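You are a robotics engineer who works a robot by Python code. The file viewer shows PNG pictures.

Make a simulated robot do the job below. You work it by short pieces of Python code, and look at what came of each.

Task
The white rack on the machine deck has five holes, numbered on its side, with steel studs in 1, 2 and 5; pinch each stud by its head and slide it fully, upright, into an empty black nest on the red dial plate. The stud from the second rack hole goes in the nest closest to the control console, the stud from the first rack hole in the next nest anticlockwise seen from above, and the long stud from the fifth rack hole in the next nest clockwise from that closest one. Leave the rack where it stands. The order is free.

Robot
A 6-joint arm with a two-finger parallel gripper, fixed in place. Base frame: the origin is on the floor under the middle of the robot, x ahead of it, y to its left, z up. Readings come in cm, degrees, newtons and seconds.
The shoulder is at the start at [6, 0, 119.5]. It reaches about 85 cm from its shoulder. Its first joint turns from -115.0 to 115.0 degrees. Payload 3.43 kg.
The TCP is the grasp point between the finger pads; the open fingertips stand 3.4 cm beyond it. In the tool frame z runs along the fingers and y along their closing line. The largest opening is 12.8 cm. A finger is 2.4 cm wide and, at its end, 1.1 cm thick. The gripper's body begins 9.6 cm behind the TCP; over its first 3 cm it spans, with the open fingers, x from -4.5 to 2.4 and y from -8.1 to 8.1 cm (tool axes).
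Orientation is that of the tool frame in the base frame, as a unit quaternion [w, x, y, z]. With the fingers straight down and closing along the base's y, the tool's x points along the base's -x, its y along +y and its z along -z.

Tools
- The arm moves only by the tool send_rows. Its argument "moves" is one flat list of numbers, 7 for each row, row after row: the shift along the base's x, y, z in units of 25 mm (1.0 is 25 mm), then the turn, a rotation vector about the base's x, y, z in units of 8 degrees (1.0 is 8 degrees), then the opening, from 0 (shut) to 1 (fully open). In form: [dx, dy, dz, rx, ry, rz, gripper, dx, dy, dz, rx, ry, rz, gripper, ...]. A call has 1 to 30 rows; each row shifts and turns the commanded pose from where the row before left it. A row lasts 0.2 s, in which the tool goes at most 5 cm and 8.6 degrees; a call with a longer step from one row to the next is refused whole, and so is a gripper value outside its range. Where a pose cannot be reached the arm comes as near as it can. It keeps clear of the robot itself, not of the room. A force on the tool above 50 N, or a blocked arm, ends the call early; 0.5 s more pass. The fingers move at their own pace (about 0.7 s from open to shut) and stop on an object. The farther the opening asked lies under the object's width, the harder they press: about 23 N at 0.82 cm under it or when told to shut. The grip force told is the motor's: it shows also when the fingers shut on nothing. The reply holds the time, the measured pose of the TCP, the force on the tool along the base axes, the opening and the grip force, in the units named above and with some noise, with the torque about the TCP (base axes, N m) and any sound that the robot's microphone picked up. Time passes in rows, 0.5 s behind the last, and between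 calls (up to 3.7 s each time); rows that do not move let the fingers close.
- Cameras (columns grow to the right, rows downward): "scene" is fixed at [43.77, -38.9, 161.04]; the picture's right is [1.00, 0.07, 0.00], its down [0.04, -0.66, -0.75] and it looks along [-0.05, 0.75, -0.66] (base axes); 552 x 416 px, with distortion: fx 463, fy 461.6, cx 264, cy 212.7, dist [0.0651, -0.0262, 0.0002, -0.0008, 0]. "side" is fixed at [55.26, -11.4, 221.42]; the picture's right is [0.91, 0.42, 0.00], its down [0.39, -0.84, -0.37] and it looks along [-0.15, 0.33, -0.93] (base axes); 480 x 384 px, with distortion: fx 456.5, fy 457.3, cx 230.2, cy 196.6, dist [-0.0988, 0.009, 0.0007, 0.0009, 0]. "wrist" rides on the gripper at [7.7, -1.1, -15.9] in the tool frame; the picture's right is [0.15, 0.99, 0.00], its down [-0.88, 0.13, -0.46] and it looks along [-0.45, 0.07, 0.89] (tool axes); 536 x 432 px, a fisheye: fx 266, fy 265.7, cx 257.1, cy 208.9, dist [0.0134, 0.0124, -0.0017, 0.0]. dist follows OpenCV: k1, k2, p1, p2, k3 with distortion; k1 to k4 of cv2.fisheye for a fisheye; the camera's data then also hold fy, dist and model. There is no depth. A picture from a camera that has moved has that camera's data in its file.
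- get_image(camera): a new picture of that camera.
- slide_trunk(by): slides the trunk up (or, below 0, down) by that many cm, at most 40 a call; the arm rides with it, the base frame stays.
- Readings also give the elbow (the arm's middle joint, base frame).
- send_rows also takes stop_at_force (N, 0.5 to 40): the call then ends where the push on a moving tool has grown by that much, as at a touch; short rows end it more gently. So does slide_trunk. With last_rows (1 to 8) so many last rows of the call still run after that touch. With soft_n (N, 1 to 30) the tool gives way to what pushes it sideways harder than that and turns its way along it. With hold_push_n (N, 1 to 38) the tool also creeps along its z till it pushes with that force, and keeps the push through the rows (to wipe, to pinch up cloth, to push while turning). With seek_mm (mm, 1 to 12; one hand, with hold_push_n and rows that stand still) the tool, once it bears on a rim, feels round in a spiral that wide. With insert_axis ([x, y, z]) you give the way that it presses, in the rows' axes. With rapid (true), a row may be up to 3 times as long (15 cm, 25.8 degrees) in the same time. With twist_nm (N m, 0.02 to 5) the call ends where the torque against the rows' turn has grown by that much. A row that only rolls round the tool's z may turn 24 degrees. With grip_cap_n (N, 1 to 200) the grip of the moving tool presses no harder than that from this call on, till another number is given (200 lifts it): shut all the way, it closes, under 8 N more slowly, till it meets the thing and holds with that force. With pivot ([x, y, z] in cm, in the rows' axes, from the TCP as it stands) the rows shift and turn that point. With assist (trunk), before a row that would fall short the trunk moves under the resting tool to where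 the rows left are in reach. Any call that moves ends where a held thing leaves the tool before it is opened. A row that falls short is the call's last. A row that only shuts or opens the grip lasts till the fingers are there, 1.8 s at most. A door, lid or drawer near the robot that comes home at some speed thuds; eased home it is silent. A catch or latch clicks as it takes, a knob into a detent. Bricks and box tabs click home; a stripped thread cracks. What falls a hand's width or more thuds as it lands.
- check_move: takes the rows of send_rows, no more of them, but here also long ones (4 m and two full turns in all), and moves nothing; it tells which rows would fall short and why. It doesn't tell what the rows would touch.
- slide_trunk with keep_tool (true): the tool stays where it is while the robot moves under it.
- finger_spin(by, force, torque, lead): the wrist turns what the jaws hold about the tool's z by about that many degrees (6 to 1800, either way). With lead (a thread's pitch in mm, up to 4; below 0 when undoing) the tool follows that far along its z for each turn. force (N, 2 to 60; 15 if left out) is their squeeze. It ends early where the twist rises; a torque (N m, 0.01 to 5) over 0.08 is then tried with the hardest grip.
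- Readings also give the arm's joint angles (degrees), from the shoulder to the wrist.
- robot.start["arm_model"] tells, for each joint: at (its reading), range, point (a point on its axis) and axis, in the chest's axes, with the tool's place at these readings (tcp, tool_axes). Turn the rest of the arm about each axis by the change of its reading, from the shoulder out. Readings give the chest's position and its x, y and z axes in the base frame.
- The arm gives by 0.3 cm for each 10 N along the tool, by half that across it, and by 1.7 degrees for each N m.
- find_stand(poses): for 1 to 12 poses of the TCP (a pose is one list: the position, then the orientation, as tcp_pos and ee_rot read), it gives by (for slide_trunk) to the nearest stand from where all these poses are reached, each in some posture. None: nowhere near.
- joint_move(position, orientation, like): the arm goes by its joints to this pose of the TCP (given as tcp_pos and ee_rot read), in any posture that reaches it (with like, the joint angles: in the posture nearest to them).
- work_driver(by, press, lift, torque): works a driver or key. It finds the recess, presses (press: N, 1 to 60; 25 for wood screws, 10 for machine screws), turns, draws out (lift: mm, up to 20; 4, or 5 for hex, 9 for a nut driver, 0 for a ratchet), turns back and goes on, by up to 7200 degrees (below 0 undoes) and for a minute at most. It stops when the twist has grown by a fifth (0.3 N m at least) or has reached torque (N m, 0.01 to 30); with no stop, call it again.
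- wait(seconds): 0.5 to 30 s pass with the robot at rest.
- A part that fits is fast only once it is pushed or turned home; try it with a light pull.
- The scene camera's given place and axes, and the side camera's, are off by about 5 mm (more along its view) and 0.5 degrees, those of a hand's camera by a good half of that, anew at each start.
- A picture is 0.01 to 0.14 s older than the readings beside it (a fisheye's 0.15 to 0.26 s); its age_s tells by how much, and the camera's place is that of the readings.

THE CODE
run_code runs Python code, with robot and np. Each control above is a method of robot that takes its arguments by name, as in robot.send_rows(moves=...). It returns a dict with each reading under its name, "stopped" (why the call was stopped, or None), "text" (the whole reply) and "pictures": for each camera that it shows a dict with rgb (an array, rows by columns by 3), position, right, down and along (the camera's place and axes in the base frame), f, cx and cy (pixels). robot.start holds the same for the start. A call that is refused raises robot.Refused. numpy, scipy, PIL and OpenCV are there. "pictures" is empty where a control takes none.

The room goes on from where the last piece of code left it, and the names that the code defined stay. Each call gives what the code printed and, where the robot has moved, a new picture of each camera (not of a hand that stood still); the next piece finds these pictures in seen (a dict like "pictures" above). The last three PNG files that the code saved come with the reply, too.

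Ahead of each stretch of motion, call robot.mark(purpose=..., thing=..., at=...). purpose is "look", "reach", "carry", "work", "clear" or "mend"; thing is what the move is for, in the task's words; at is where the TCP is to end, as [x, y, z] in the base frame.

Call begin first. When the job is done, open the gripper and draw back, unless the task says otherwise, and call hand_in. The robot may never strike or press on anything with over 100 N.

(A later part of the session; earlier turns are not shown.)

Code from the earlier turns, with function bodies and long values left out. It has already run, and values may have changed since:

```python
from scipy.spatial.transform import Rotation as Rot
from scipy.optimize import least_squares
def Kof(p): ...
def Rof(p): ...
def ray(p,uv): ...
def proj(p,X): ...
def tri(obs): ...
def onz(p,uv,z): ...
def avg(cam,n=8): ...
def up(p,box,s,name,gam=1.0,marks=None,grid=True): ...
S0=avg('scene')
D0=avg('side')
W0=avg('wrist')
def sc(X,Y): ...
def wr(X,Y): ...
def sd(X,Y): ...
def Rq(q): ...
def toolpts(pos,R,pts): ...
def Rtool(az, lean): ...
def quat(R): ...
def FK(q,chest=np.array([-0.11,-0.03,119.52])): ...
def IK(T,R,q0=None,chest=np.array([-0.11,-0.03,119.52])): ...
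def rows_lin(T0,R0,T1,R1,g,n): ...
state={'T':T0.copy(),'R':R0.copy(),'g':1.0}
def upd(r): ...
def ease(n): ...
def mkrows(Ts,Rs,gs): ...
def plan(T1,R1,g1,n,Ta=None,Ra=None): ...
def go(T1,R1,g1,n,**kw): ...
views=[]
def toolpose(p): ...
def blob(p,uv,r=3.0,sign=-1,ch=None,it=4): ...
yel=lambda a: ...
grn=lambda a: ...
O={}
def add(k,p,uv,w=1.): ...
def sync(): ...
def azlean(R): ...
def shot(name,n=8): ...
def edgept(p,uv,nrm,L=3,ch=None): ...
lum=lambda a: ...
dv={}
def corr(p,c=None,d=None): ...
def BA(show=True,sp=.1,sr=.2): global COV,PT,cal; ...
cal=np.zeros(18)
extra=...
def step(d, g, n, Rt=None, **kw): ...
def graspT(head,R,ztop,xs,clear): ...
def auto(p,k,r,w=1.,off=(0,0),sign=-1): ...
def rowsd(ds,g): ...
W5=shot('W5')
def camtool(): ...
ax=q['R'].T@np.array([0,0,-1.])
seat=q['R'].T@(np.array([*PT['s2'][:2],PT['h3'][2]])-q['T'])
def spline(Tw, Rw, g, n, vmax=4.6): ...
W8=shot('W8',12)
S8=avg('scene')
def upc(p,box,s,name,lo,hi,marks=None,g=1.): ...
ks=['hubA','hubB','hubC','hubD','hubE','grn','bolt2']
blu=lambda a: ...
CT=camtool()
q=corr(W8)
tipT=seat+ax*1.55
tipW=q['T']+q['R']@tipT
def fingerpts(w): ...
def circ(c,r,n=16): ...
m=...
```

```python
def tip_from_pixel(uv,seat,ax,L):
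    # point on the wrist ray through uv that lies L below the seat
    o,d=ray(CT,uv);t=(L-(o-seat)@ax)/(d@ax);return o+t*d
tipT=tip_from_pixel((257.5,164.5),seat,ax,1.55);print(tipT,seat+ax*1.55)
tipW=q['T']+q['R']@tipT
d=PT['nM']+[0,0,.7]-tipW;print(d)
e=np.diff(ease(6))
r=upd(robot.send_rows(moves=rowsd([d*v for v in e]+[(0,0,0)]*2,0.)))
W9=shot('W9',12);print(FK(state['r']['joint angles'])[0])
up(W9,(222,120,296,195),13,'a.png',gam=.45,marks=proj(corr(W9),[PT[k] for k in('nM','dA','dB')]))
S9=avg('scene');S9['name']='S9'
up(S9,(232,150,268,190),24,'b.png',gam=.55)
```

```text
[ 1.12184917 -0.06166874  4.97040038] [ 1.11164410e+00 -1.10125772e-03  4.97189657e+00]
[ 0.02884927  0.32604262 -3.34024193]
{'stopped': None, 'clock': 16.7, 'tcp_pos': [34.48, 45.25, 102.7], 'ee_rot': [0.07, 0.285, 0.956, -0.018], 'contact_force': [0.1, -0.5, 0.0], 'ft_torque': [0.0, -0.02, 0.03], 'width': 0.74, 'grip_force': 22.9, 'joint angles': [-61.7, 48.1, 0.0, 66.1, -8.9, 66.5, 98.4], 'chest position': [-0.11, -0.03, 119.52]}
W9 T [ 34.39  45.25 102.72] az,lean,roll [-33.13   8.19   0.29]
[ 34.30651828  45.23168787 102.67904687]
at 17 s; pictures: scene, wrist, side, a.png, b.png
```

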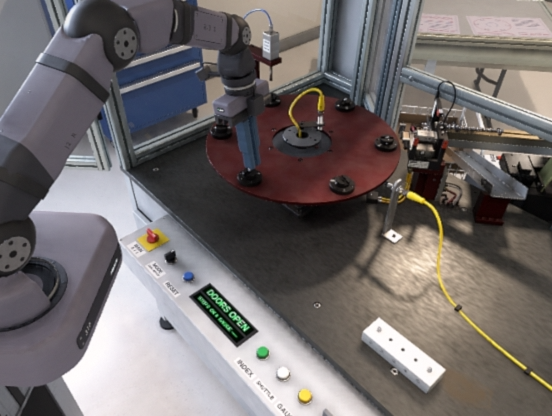

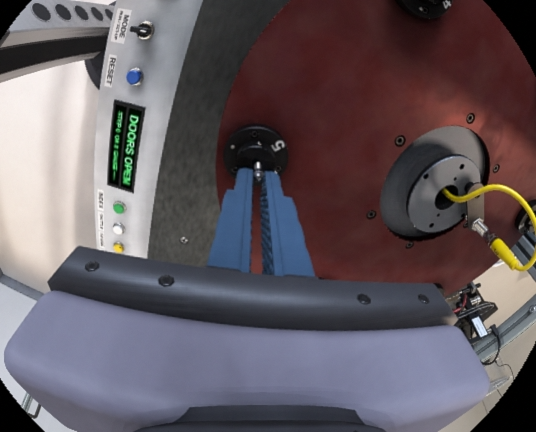

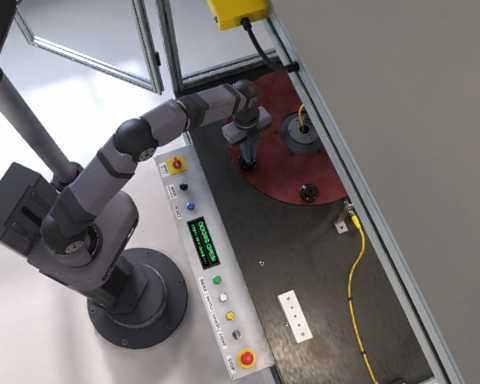

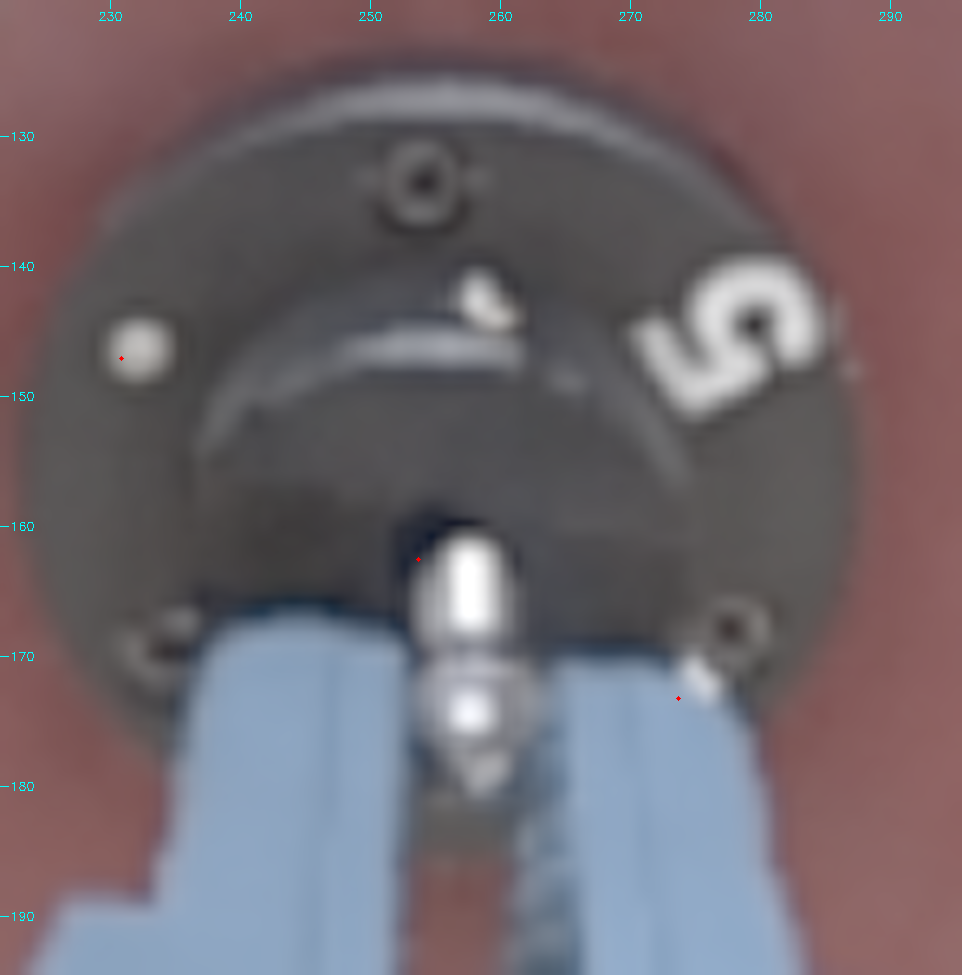

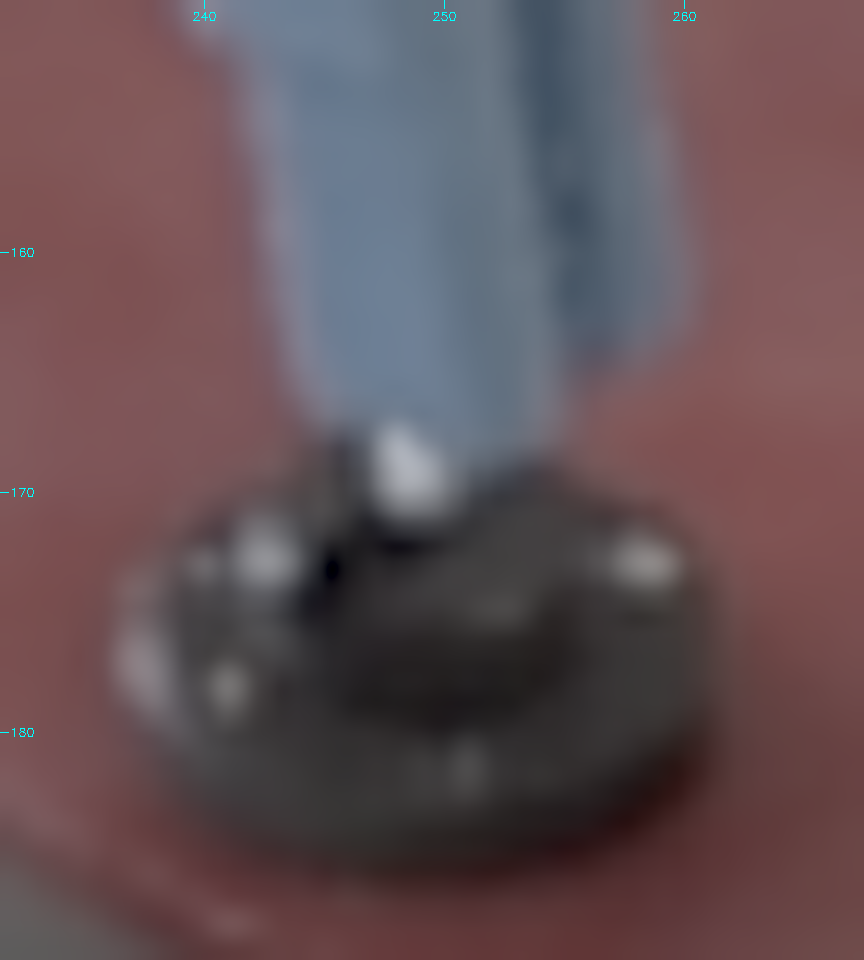

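```python
def track(p,spec,off=(0,0)):
    for k,(r_,w,sg,ch) in spec.items():
        uv=proj(corr(p),PT[k])[0]+np.array(off)
        if not(8<uv[0]<528 and 8<uv[1]<424): continue
        b=blob(p,uv,r_,sg,ch);add(k,p,b,w);print(k,uv.round(1),b)
for k,uv in(('sc1',(260.3,120.3)),('sc2',(242.6,153.1)),('five',(282.8,130.3))): add(k,W8,blob(W8,uv,2.),1.)
add('sc1',W9,blob(W9,(254,133.5),2.2));add('five',W9,blob(W9,(279.5,144.5),2.2))
O.pop('sc2')
track(W9,{'dA':(3.8,1,1,None),'hubA':(2.6,1,-1,None),'hubB':(2.3,1,-1,None),'hubD':(3,1,-1,None),'hubE':(2.6,.8,-1,None),'hubF':(3,1,-1,None),'hubG':(2.2,1,-1,None),'grn':(7,.6,1,grn),'blu':(9,.6,1,blu),'yel':(6.5,.5,1,yel)},off=(1,-.6))
extra.append(lambda c,X:np.array([X['sc1'][2]-X['dA'][2]+.1,X['five'][2]-X['dA'][2]+.1])/.12)
BA(show=['nM','dA','dB','sc1','five','hubA','hubD','blu'],sp=.12)
CT=camtool();q=corr(W9);tipT=tip_from_pixel((257.5,164.5),seat,ax,1.55)
tipW=q['T']+q['R']@tipT;print('tool',q['T'],azlean(q['R']),'tip',tipW,'bore-tip',PT['nM']-tipW,'axis',q['R']@ax)
print('moved',q['T']-corr(W8)['T'])
print('scene tip',proj(corr(S0),tipW),'bore px',proj(q,PT['nM']))
upc(W9,(240,145,276,185),24,'a.png',0,60,marks=proj(q,np.vstack([circ(PT['nM'],.3,12),circ(tipW,.26,8)])))
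```

```text
dA [231.8 146.5] (232.21, 146.31)
hubA [399.2 140.3] (399.39, 140.03)
hubB [370.6 213.8] (370.81, 213.81)
hubD [431.2 224.9] (431.14, 224.81)
hubE [425.5 175.8] (425.52, 175.96)
hubF [461.5 166.4] (461.44, 166.16)
hubG [469.7 117.5] (469.73, 117.49)
grn [119. 208.] (118.08, 208.39)
blu [133.1  76.7] (132.64, 76.36)
yel [118.9 247.3] (117.83, 247.88)
W0 [ 0.06 -0.01  0.02  0.05 -0.05  0.  ]
W1 [-0.08 -0.02  0.04 -0.    0.17 -0.12]
W2 [-0.07 -0.07  0.38 -0.08  0.08 -0.03]
W4 [-0.01  0.07 -0.08  0.06 -0.04  0.  ]
W5 [ 0.    0.09 -0.01  0.04 -0.07 -0.05]
W7 [ 0.1  -0.01 -0.23 -0.15  0.01  0.1 ]
W8 [ 0.01  0.06 -0.01  0.1  -0.08  0.07]
W9 [ 0.01 -0.09 -0.01  0.04 -0.05 -0.  ]
cal [-0.01  0.06  0.04  0.01 -0.12 -0.15 -0.39  0.19 -0.12  0.42  0.26 -0.11
  0.04  0.08 -0.45  0.25  0.24 -0.01] sd [0.05 0.06 0.08 0.15 0.13 0.14] cost 34.2 355
nM [33.98 45.15 97.04] [0.08 0.08 0.12] {'W0': [0.0, 0.1], 'W8': [-0.1, -0.1], 'D0': [0.1, 0.0]}
hubA [38.   58.37 95.09] [0.14 0.12 0.24] {'W0': [-0.4, -0.3], 'W8': [0.0, -0.0], 'W9': [-0.0, 0.0], 'D0': [-0.6, 0.3]}
hubD [49.09 60.49 96.58] [0.11 0.1  0.14] {'W0': [-0.0, 0.1], 'W8': [0.0, -0.0], 'W9': [0.0, 0.0], 'S0': [-0.0, 0.0], 'D0': [-0.1, 0.1]}
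blu [20.39 30.3  77.51] [0.1  0.11 0.16] {'W0': [0.1, -0.1], 'W8': [0.1, -0.1], 'W9': [-0.1, 0.2], 'S0': [-0.0, 0.1]}
dA [32.16 43.85 96.28] [0.08 0.08 0.12] {'W0': [0.0, -0.1], 'W8': [0.1, 0.1], 'W9': [-0.1, -0.0], 'S0': [0.2, 0.1]}
dB [35.98 46.16 96.3 ] [0.08 0.08 0.12] {'W0': [-0.0, -0.1], 'W8': [0.0, 0.0], 'D0': [0.0, 0.0]}
sc1 [31.93 46.02 96.19] [0.09 0.08 0.17] {'W8': [0.0, 0.1], 'W9': [-0.0, -0.1]}
five [33.76 47.55 96.16] [0.09 0.08 0.17] {'W8': [-0.1, -0.1], 'W9': [0.1, 0.1]}
tool [ 34.39676175  45.16179316 102.70726929] [-33.13   8.21   0.35] tip [34.04540225 45.35520488 97.62731839] bore-tip [-0.06383537 -0.20509226 -0.58527486] axis [ 0.004528    0.00341841 -0.99998391]
moved [ 0.10080945  0.53133241 -3.48403644]
scene tip [[249.58239881 170.01538258]] bore px [[255.03598656 161.77500366]]
at 17 s; pictures: a.png
```

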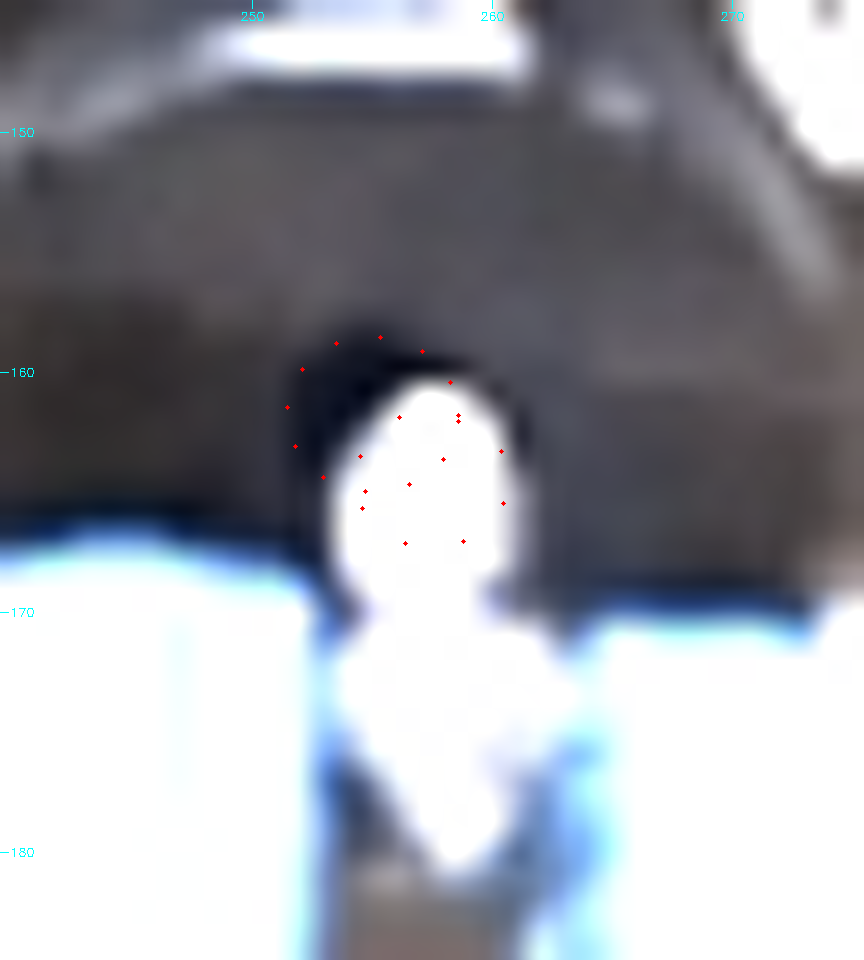

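```python
def PnP(p,spec,off=(0,0),show=False):
    # pose of this view from known points
    for it in range(2):
        ks=[];uv=[];ws=[]
        for k,(r_,w,sg,ch) in spec.items():
            u=proj(corr(p),PT[k])[0]+(np.array(off) if it==0 else 0)
            if not(8<u[0]<528 and 8<u[1]<424): continue
            b=blob(p,u,r_,sg,ch)
            if np.hypot(*(np.array(b)-u))>2.2 and it==1: continue
            ks.append(k);uv.append(b);ws.append(w)
        X=np.array([PT[k] for k in ks]);uv=np.array(uv);ws=np.array(ws)[:,None]
        f=lambda d:np.r_[((proj(corr(p,cal,d),X)-uv)*ws/.2).ravel(),d/np.array([.12]*3+[.15]*3)]
        s=least_squares(f,dv.get(p['name'],np.zeros(6)),loss='soft_l1',f_scale=1.5);dv[p['name']]=s.x
    for k,b,w in zip(ks,uv,ws): add(k,p,b,float(w[0]))
    print(p['name'],s.x.round(2),{k:e.round(1).tolist() for k,e in zip(ks,proj(corr(p),X)-uv)})
    return corr(p)
specM={'dA':(3.8,1,1,None),'sc1':(2.2,1,-1,None),'five':(2.2,1,-1,None),'hubA':(2.6,1,-1,None),'hubB':(2.3,1,-1,None),'hubD':(3,1,-1,None),'hubE':(2.6,.8,-1,None),'hubF':(3,1,-1,None),'hubG':(2.2,1,-1,None),'grn':(7,.6,1,grn),'blu':(9,.6,1,blu),'yel':(6.5,.5,1,yel)}
d=np.array([-.055,-.175,-.2])
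r=upd(robot.send_rows(moves=rowsd([d/2,d/2,(0,0,0),(0,0,0)],0.)))
W10=shot('W10',12);print(FK(state['r']['joint angles'])[0])
q=PnP(W10,specM)
tipW=q['T']+q['R']@tipT;print('tool',q['T'],azlean(q['R']),'bore-tip',PT['nM']-tipW,'moved',q['T']-corr(W9)['T'])
up(W10,(232,135,282,185),18,'a.png',gam=.45,marks=proj(q,np.vstack([circ(PT['nM'],.3,12)])))
```

```text
{'stopped': None, 'clock': 17.6, 'tcp_pos': [34.38, 44.96, 102.31], 'ee_rot': [0.07, 0.285, 0.956, -0.018], 'contact_force': [-0.3, 0.6, 0.4], 'ft_torque': [-0.02, 0.01, 0.0], 'width': 0.74, 'grip_force': 23.4, 'joint angles': [-61.7, 47.7, 0.0, 67.2, -9.0, 65.7, 98.6], 'chest position': [-0.11, -0.03, 119.52]}
W10 T [ 34.27  44.92 102.56] az,lean,roll [-33.14   8.19   0.35]
[ 34.2332506   45.05879265 102.49689867]
W10 [-0.    0.03 -0.09 -0.03 -0.01  0.05] {'dA': [-0.0, -0.2], 'sc1': [0.3, 0.3], 'five': [-0.1, -0.2], 'hubA': [0.0, -0.0], 'hubB': [-0.1, 0.1], 'hubD': [0.1, -0.1], 'hubE': [-0.1, 0.2], 'hubF': [0.0, 0.1], 'hubG': [-0.1, -0.1], 'grn': [0.0, 0.0], 'blu': [-0.2, 0.0], 'yel': [0.2, -0.1]}
tool [ 34.26418332  44.94955989 102.47110683] [-33.09   8.21   0.33] bore-tip [ 0.0695327   0.00859938 -0.34911176] moved [-0.13257843 -0.21223326 -0.23616246]
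at 18 s; pictures: scene, wrist, side, a.png
```

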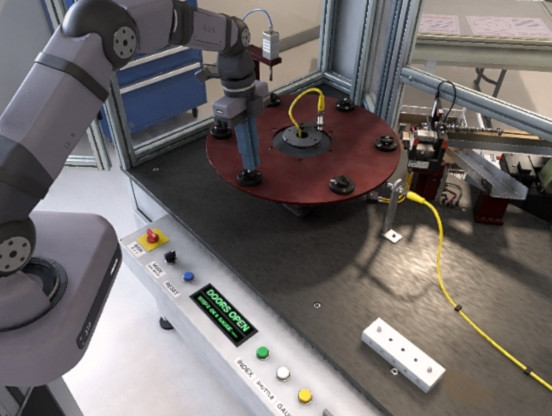

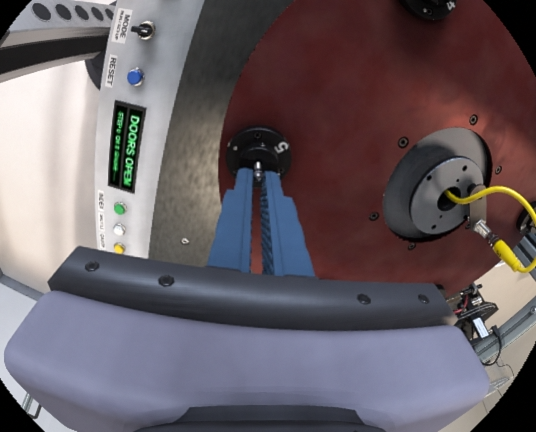

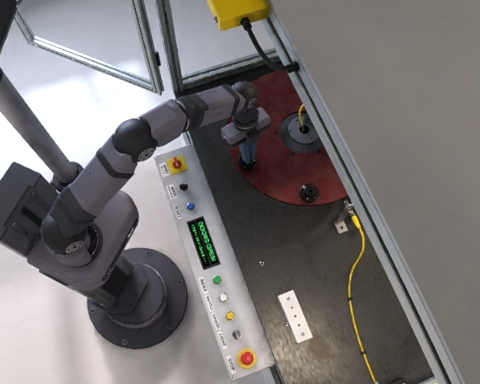

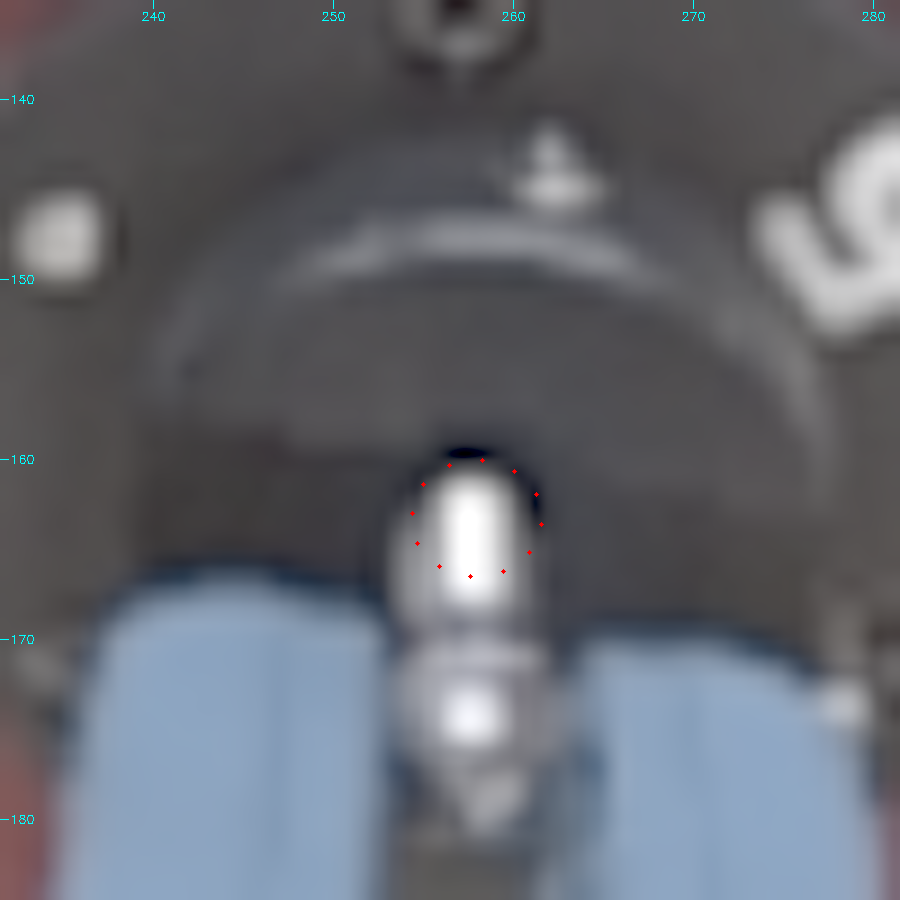

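```python
ds=[(.03,.005,-.06),(.02,0,-.08)]+[(0,0,-.09)]*6+[(0,0,-.15)]*6+[(0,0,-.08)]*6
print(np.sum(ds,0))
r=upd(robot.send_rows(moves=rowsd(ds,0.),stop_at_force=3))
W11=shot('W11',12);print(FK(state['r']['joint angles'])[0])
q=PnP(W11,specM)
tipW=q['T']+q['R']@tipT;print('tool',q['T'],azlean(q['R']),'bore-tip',PT['nM']-tipW,'moved',q['T']-corr(W10)['T'])
up(W11,(232,140,282,190),18,'a.png',gam=.45,marks=proj(q,np.vstack([circ(PT['nM'],.3,12)])))
```

```text
[ 0.05   0.005 -2.06 ]
{'stopped': "stopped in row 8: the force on the tool changed by as much as was asked; the commanded pose now lies on the row's line, as far along as the tool got", 'clock': 19.8, 'tcp_pos': [34.28, 44.86, 102.03], 'ee_rot': [0.07, 0.285, 0.956, -0.018], 'contact_force': [-0.5, 0.7, 0.8], 'ft_torque': [0.0, -0.04, 0.02], 'width': 0.74, 'grip_force': 22.8, 'joint angles': [-61.6, 47.8, 0.0, 67.8, -9.0, 65.1, 98.6], 'chest position': [-0.11, -0.04, 119.52]}
W11 T [ 34.23  45.01 102.17] az,lean,roll [-33.12   8.11   0.31]
[ 34.23494095  44.90292395 102.09913862]
W11 [ 0.05 -0.16 -0.04 -0.03 -0.13 -0.01] {'dA': [0.2, -0.0], 'sc1': [0.0, 0.1], 'five': [-0.2, -0.1], 'hubA': [0.0, -0.1], 'hubB': [-0.1, 0.3], 'hubD': [0.1, -0.0], 'hubE': [-0.1, 0.1], 'hubF': [0.0, -0.0], 'hubG': [-0.1, -0.0], 'grn': [0.0, 0.1], 'blu': [-0.1, -0.1], 'yel': [0.2, -0.0]}
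tool [ 34.27539279  44.84623555 102.12443222] [-33.12   8.24   0.36] bore-tip [ 0.05460447  0.11072534 -0.00222615] moved [ 0.01120948 -0.10332434 -0.34667461]
at 20 s; pictures: scene, wrist, side, a.png
```

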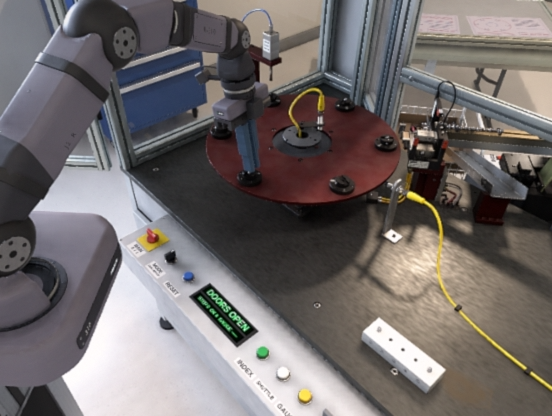

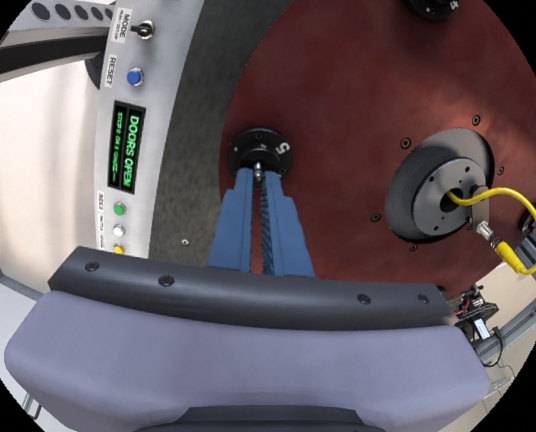

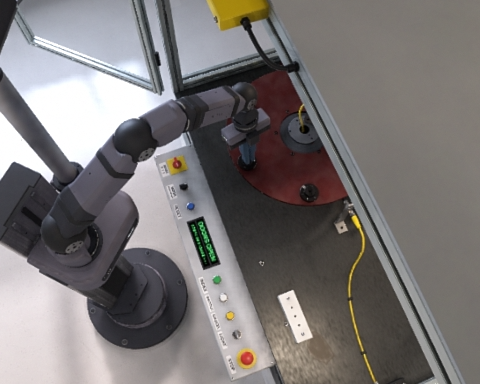

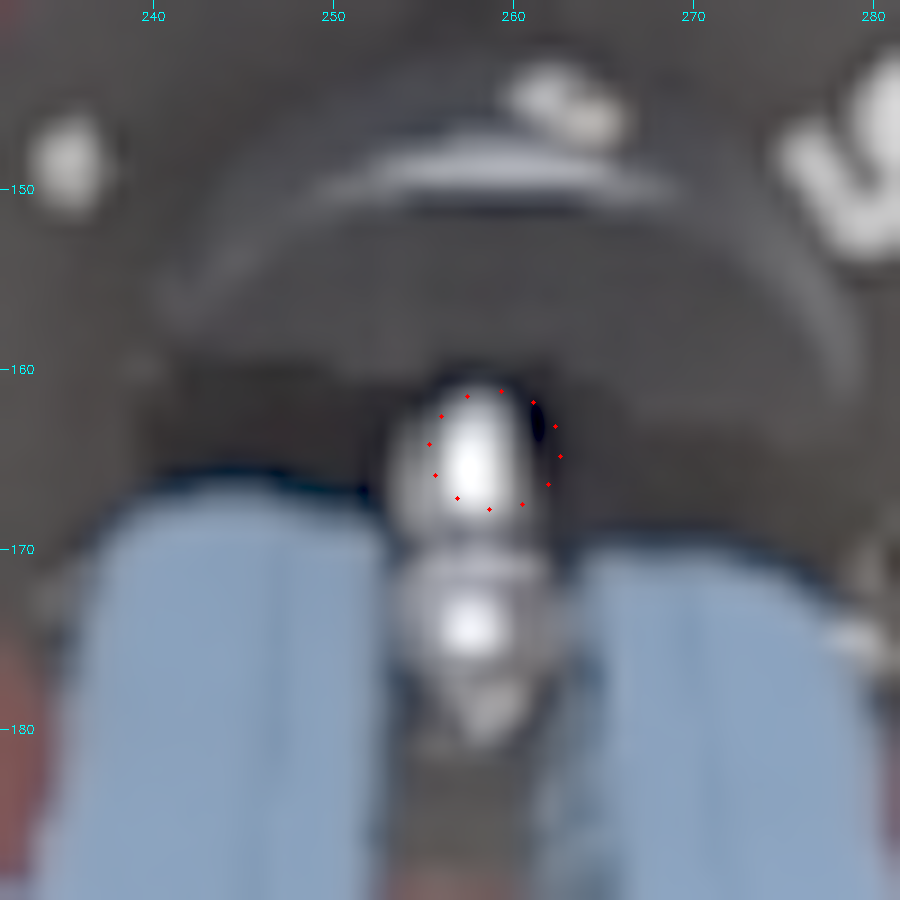

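```python
def look(name,spec,bore,box=(232,140,282,190),prev=None):
    p=shot(name,12);print('FK',FK(state['r']['joint angles'])[0].round(2))
    q=PnP(p,spec);tipW=q['T']+q['R']@tipT;e=PT[bore]-tipW
    print('tool',q['T'].round(2),azlean(q['R']),'bore-tip',e.round(3),'moved',(q['T']-corr(views[-2])['T']).round(3))
    up(p,box,18,'a.png',gam=.45,marks=proj(q,np.vstack([circ(PT[bore],.3,12)])));return p,q,e
d=np.array([.055,.09,.03])
r=upd(robot.send_rows(moves=rowsd([d,(0,0,0),(0,0,0)],0.)))
W12,q,e=look('W12',specM,'nM')
```

```text
{'stopped': None, 'clock': 20.4, 'tcp_pos': [34.38, 45.08, 102.0], 'ee_rot': [0.07, 0.285, 0.956, -0.018], 'contact_force': [0.1, -1.1, 0.2], 'ft_torque': [-0.01, 0.03, 0.0], 'width': 0.74, 'grip_force': 23.1, 'joint angles': [-61.7, 48.1, 0.0, 67.2, -9.0, 65.4, 98.6], 'chest position': [-0.11, -0.03, 119.52]}
W12 T [ 34.17  45.06 102.22] az,lean,roll [-33.21   8.11   0.4 ]
FK [ 34.23  45.07 102.12]
W12 [ 0.11 -0.1  -0.1  -0.11 -0.03  0.09] {'dA': [0.0, 0.1], 'sc1': [0.3, 0.1], 'five': [-0.1, -0.2], 'hubA': [-0.1, -0.0], 'hubB': [-0.1, 0.1], 'hubD': [0.1, -0.0], 'hubE': [-0.2, 0.1], 'hubF': [0.1, -0.0], 'hubG': [0.0, -0.1], 'grn': [-0.0, 0.1], 'blu': [0.0, -0.3], 'yel': [0.1, 0.1]}
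tool [ 34.28  44.96 102.11] [-33.12   8.2    0.33] bore-tip [0.05  0.    0.009] moved [ 0.009  0.111 -0.011]
at 20 s; pictures: scene, wrist, side, a.png
```

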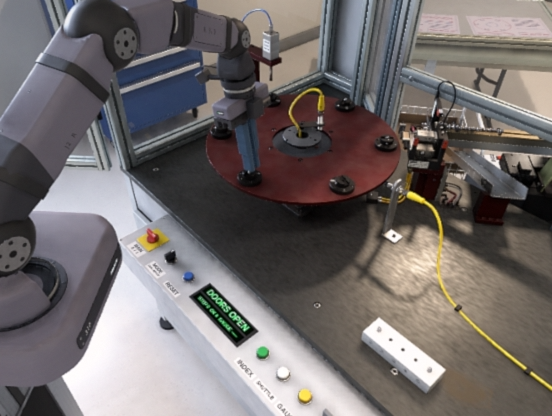

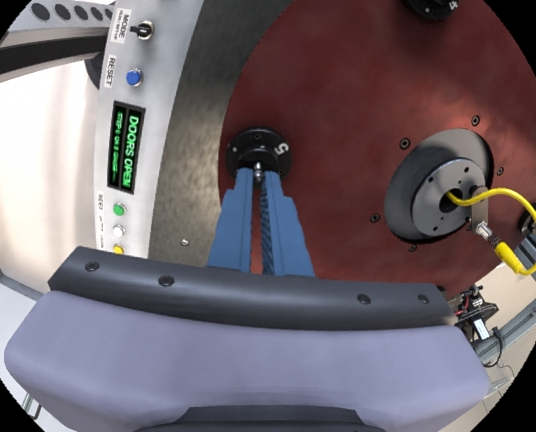

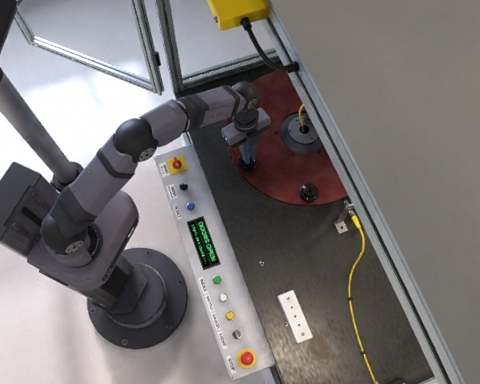

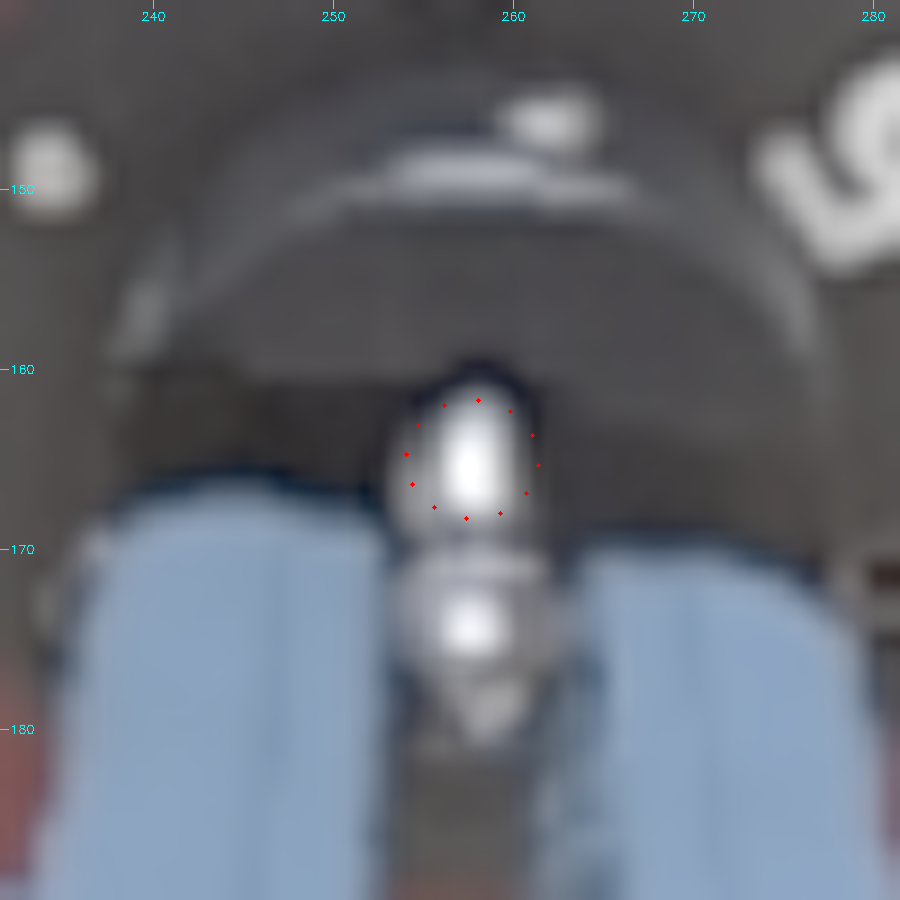

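```python
ds=[(.05,.01,-.02),(.01,.01,-.06)]+[(0,0,-.08)]*4+[(0,0,-.15)]*5+[(0,0,-.08)]*7
print(np.sum(ds,0))
r=upd(robot.send_rows(moves=rowsd(ds,0.),stop_at_force=4))
W13,q,e=look('W13',specM,'nM')
```

```text
[ 0.06  0.02 -1.71]
{'stopped': "stopped in row 15: the force on the tool changed by as much as was asked; the commanded pose now lies on the row's line, as far along as the tool got", 'clock': 23.9, 'tcp_pos': [34.56, 45.07, 100.82], 'ee_rot': [0.069, 0.285, 0.956, -0.017], 'contact_force': [-1.0, 0.7, 0.4], 'ft_torque': [0.03, 0.03, 0.0], 'width': 0.74, 'grip_force': 22.7, 'joint angles': [-61.5, 49.1, 0.0, 67.8, -9.1, 63.8, 98.7], 'chest position': [-0.12, -0.03, 119.52]}
W13 T [ 34.33  45.05 100.95] az,lean,roll [-33.11   8.02   0.29]
FK [ 34.39  45.   100.89]
W13 [ 0.06 -0.09 -0.02 -0.08 -0.18 -0.02] {'dA': [0.1, -0.2], 'sc1': [0.0, 0.2], 'five': [-0.1, -0.1], 'hubA': [0.0, 0.0], 'hubB': [-0.1, 0.3], 'hubD': [0.1, -0.1], 'hubE': [-0.1, 0.1], 'hubF': [-0.0, 0.0], 'hubG': [0.0, -0.1], 'grn': [0.0, -0.1], 'blu': [0.1, -0.2], 'yel': [0.1, 2.0]}
tool [ 34.39  44.95 100.93] [-33.13   8.22   0.32] bore-tip [-0.058  0.008  1.189] moved [ 0.107 -0.006 -1.18 ]
at 24 s; pictures: scene, wrist, side, a.png
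```

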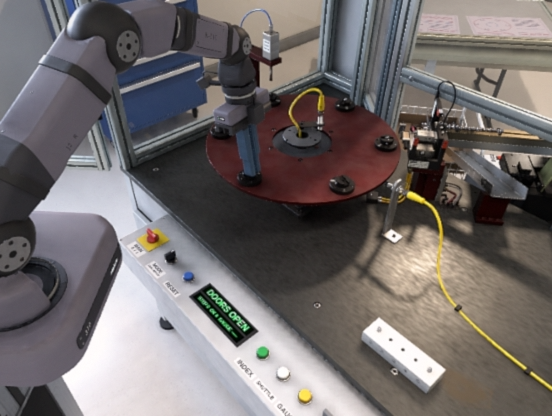

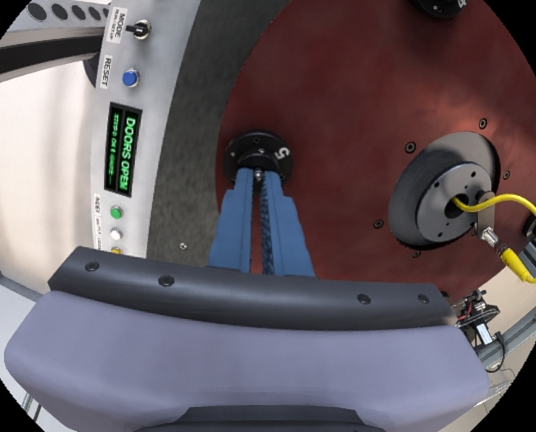

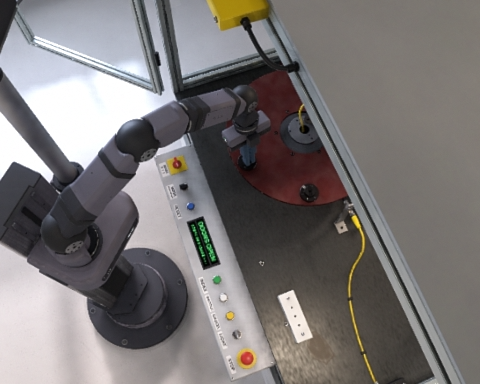

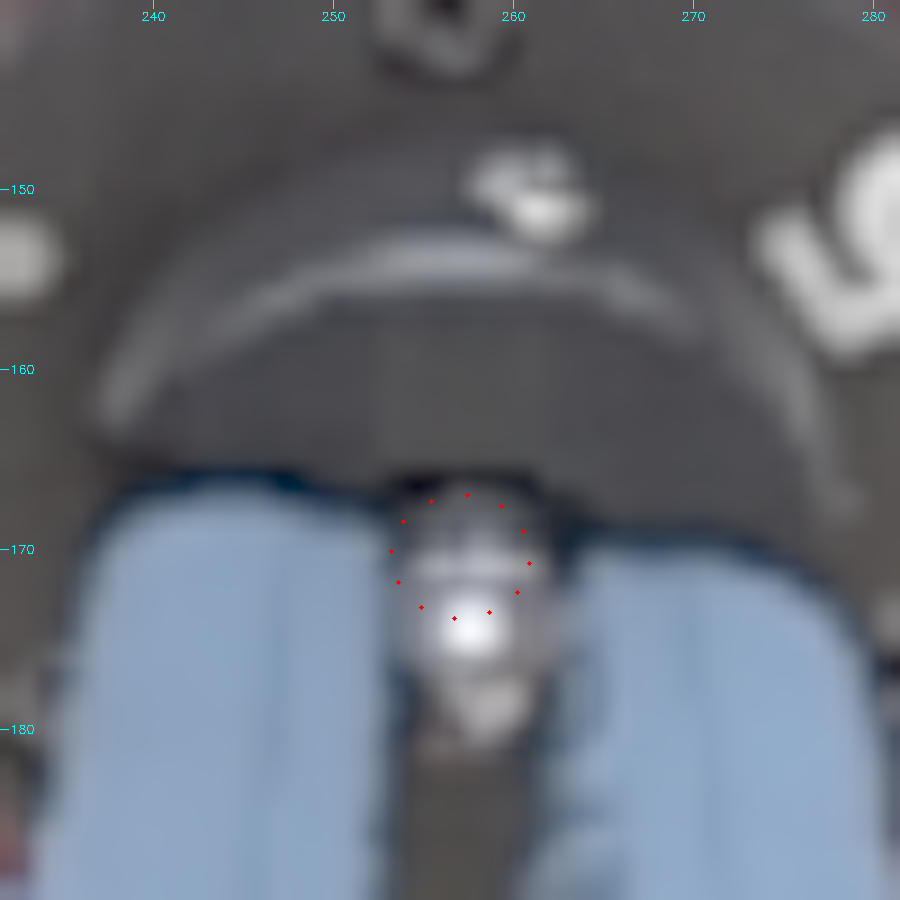

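```python
robot.mark(purpose='clear',thing='stud in the nest closest to the console',at=[34.4,45.0,106.0])
r=upd(robot.send_rows(moves=rowsd([(0,0,0),(0,0,.03),(0,0,.07),(0,0,0)],.16)));state['g']=.16
print(r['text'][-300:])
W14,q,e=look('W14',specM,'nM')
up(W14,(232,145,282,195),18,'b.png',gam=.5,marks=proj(q,np.vstack([circ(PT['nM']+[0,0,.6],.45,12),circ(PT['nM'],.45,12)])))
```

```text
{'stopped': None, 'clock': 25.1, 'tcp_pos': [34.57, 45.11, 100.83], 'ee_rot': [0.07, 0.285, 0.956, -0.018], 'contact_force': [0.4, -0.2, 0.8], 'ft_torque': [0.0, -0.01, 0.01], 'width': 2.08, 'grip_force': 0.0, 'joint angles': [-61.5, 49.2, 0.0, 67.6, -9.1, 63.9, 98.7], 'chest position': [-0.11, -0.03, 119.52]}
rce: 0.0
joint angles: [-61.5, 49.2, 0.0, 67.6, -9.1, 63.9, 98.7]
elbow: [17.72, 21.86, 136.37]
joints allow a turn about the tool's z of: [70.0, -270.0]
trunk travel left (down, up): [-87.5, 11.5]
chest position: [-0.11, -0.03, 119.52]
chest axes: [[1.0, 0.0, 0.0], [0.0, 1.0, 0.0], [0.0, 0.0, 1.0]]
W14 T [ 34.34  45.07 100.95] az,lean,roll [-33.11   8.03   0.28]
FK [ 34.42  45.04 100.9 ]
W14 [ 0.05 -0.09 -0.01 -0.07 -0.23  0.01] {'dA': [0.0, -0.3], 'sc1': [0.0, 0.4], 'five': [-0.0, -0.1], 'hubA': [0.1, -0.1], 'hubB': [-0.0, 0.2], 'hubD': [0.1, -0.1], 'hubE': [-0.1, 0.1], 'hubF': [-0.1, 0.0], 'hubG': [-0.0, -0.0], 'grn': [0.1, -0.1], 'blu': [-0.0, -0.1], 'yel': [0.1, 1.9]}
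tool [ 34.39  44.98 100.94] [-33.11   8.26   0.35] bore-tip [-0.061 -0.024  1.178] moved [-0.001  0.031  0.011]
at 25 s; pictures: scene, wrist, side, a.png, b.png
```

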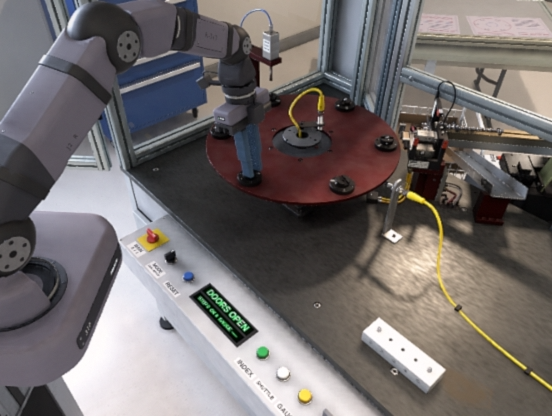

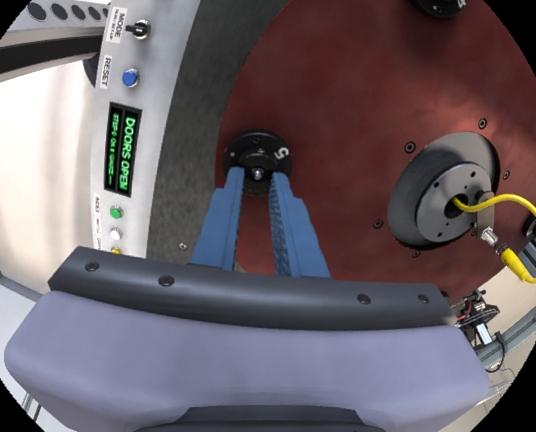

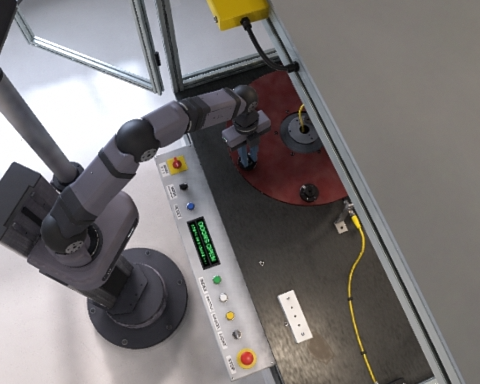

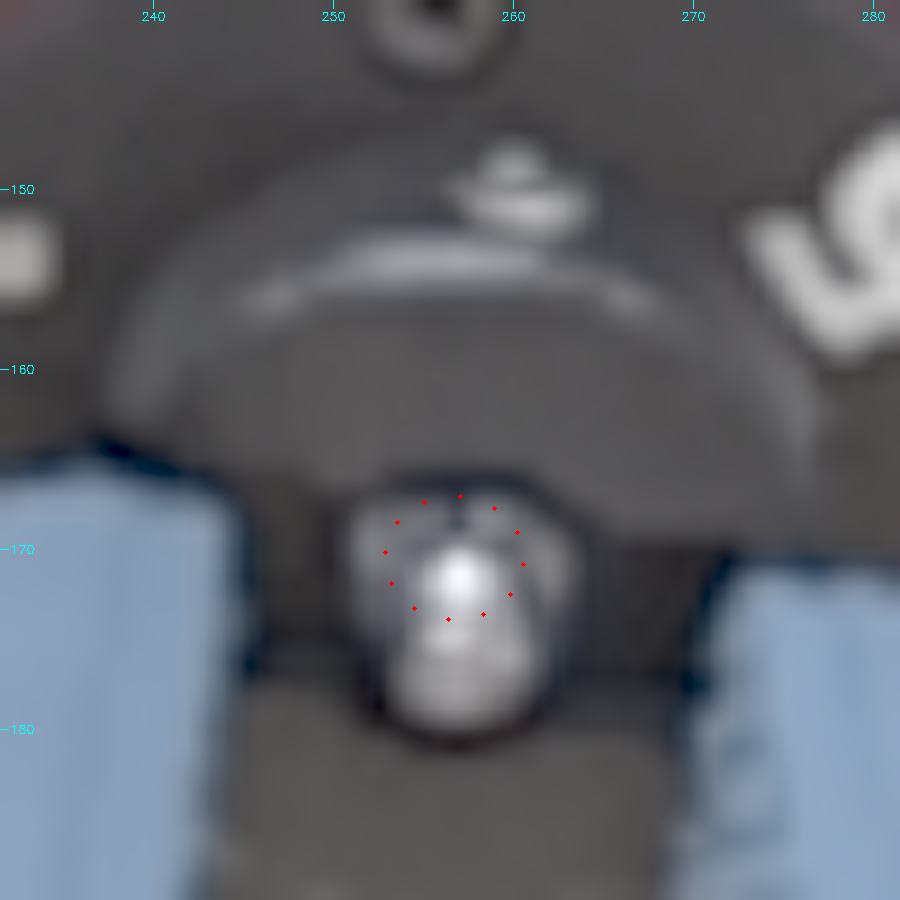

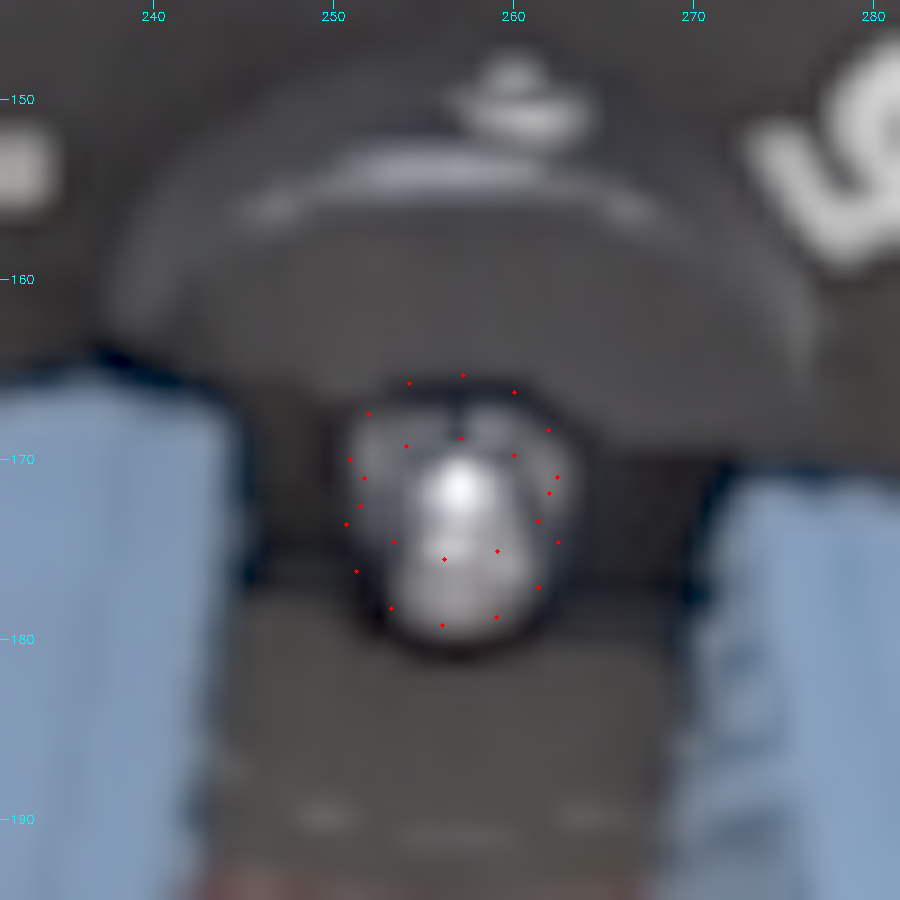

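```python
def graspSeat(xy,ztop,R,xs,clear):
    low=(R@np.array([1.0,0,3.2]))[2]-0.2   # rounded lower corner of the finger
    Tz=ztop+clear-low;zt=(ztop-Tz-R[2,0]*xs)/R[2,2]
    return np.array([xy[0],xy[1],ztop])-R@np.array([xs,0,zt])
q5=corr(W5);print('check first grasp',graspSeat(PT['s2'],PT['h3'][2],q5['R'],.89,0),q5['T'])
R1=Rtool(14,17);G1=graspSeat(PT['s1'],PT['h3'][2],R1,.85,.03);print(G1)
Ta=q['T'].copy();Tb=G1+[0,0,1.5]
def spline2(Tw,A0,A1,g,n,u0=0.,u1=1.):
    rows,Ts,_=spline(Tw,[A0,A1],g,n);e=np.clip((ease(n)-u0)/(u1-u0),0,1)
    Rs=[Rtool(*(np.array(A0)+(np.array(A1)-np.array(A0))*v)) for v in e]
    return mkrows(Ts,Rs,[g]*(n+1)),Ts,Rs
rows,Ts,Rs=spline2([Ta,Ta+[0,0,9],Ta+[6,-8,6],Tb+[-5,5,16],Tb+[0,0,9],Tb],(-33,8),(14,17),.16,17,.04,.92)
print(np.abs(np.array(rows).reshape(-1,7)).max(0),robot.check_move(moves=rows)['text'])
for T,R in zip(Ts,Rs): print(T.round(1),end=' ')
# far nests from the dial's symmetry
Cd=np.mean([PT['hubA'],PT['hubA']+PT['hubC']-PT['hubB']],0)*0+(PT['hubA']+PT['hubC']-PT['hubB']);print('centre',Cd,(PT['hubD']+PT['hubF'])/2)
Cd=(PT['hubD']+PT['hubF'])/2
def rotC(X,a): return Cd+Rot.from_euler('z',a,degrees=True).apply(X-Cd)
for nm,a,uvD,uvS in(('R',60,(309.3,190.8),(342.7,180)),('L',-60,(245,100),None)):
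    X=rotC(PT['nM'],a);print(nm,X,onz(corr(D0),blob(D0,uvD,2),X[2]),None if uvS is None else onz(corr(S0),blob(S0,uvS,1.6),X[2]))
```

```text
check first grasp [64.16367818 12.54712531 86.41268162] [64.14858247 12.47377361 86.43541558]
[61.57518965 14.57463352 86.48626552]
[1.04021752 1.1608214  0.95253288 0.03417445 0.09850167 0.51989592
 0.16      ] every row is in reach
[ 34.4  45.  100.9] [ 34.5  44.9 102.3] [ 34.9  44.3 104.2] [ 36.2  42.7 105.7] [ 38.1  40.4 106.3] [ 40.3  37.9 106.3] [ 42.7  35.1 105.9] [ 45.2  32.2 105.2] [ 47.8  29.3 104.3] [ 50.4  26.5 103.2] [ 53.   23.7 101.8] [ 55.4  21.1 100.2] [57.5 18.8 98.3] [59.3 17.  96.1] [60.5 15.6 93.7] [61.2 14.9 91.4] [61.5 14.6 89.4] [61.6 14.6 88. ] centre [45.40620268 62.76793086 95.24426257] [45.81896287 62.55605088 96.58017425]
R [54.97424958 43.60159611 97.04204353] [54.99772495 43.58596068 97.04204353] [55.23407493 44.02215806 97.04204353]
L [24.82628017 64.10456739 97.04204353] [24.79422414 64.4976239  97.04204353] None
at 25 s; pictures: scene, wrist, side
```

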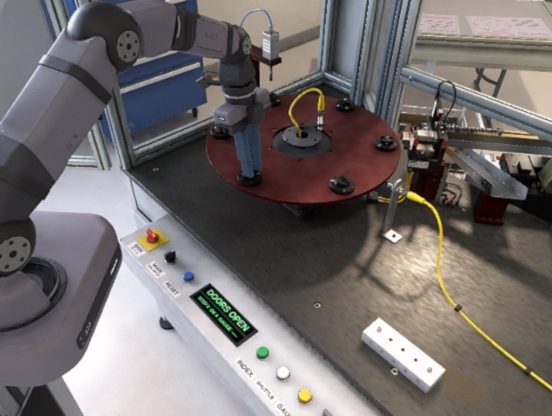

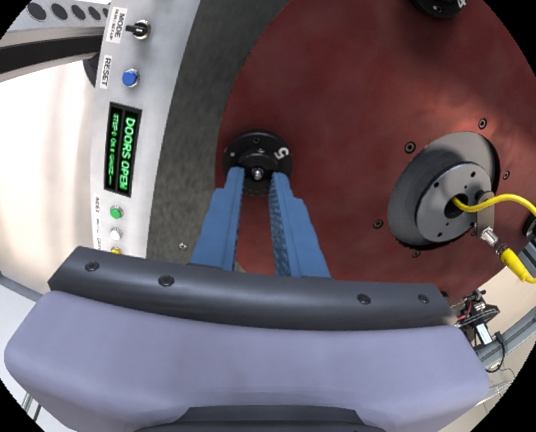

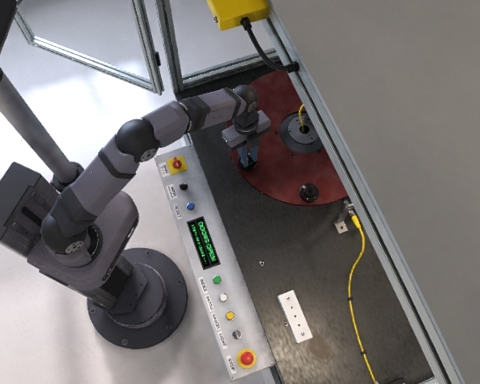

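```python
robot.mark(purpose='reach',thing='stud in the first rack hole',at=[float(v) for v in G1])
r=upd(robot.send_rows(moves=rows+rowsd([(0,0,0)]*2,.16)))
W15=shot('W15',10);print('FK',FK(state['r']['joint angles'])[0].round(2),'target',Tb)
ks=['s1','h2','h3','h4','s5','cA','cB','cC','cD','bolt','bolt2','foot','scr','scr2','yel','grn']
up(W15,(190,115,310,235),9,'a.png',marks=proj(corr(W15),[PT[k] for k in ks]))
S15=avg('scene');up(S15,(232,160,268,190),24,'b.png',gam=.55,marks=proj(corr(S0),[PT['nM'],PT['nM']+[0,0,.6]]))
```

```text
{'stopped': None, 'clock': 29.0, 'tcp_pos': [61.66, 14.66, 88.12], 'ee_rot': [0.151, -0.118, 0.981, 0.02], 'contact_force': [0.2, -1.0, 0.2], 'ft_torque': [0.02, -0.01, 0.02], 'width': 2.08, 'grip_force': 0.1, 'joint angles': [-14.9, 58.3, 0.0, 79.3, -0.5, 24.9, 1.6], 'chest position': [-0.12, -0.03, 119.52]}
W15 T [61.57 14.7  88.2 ] az,lean,roll [13.77 17.42  0.07]
FK [61.65 14.71 88.2 ] target [61.57518965 14.57463352 87.98626552]
at 29 s; pictures: scene, wrist, side, a.png, b.png
```

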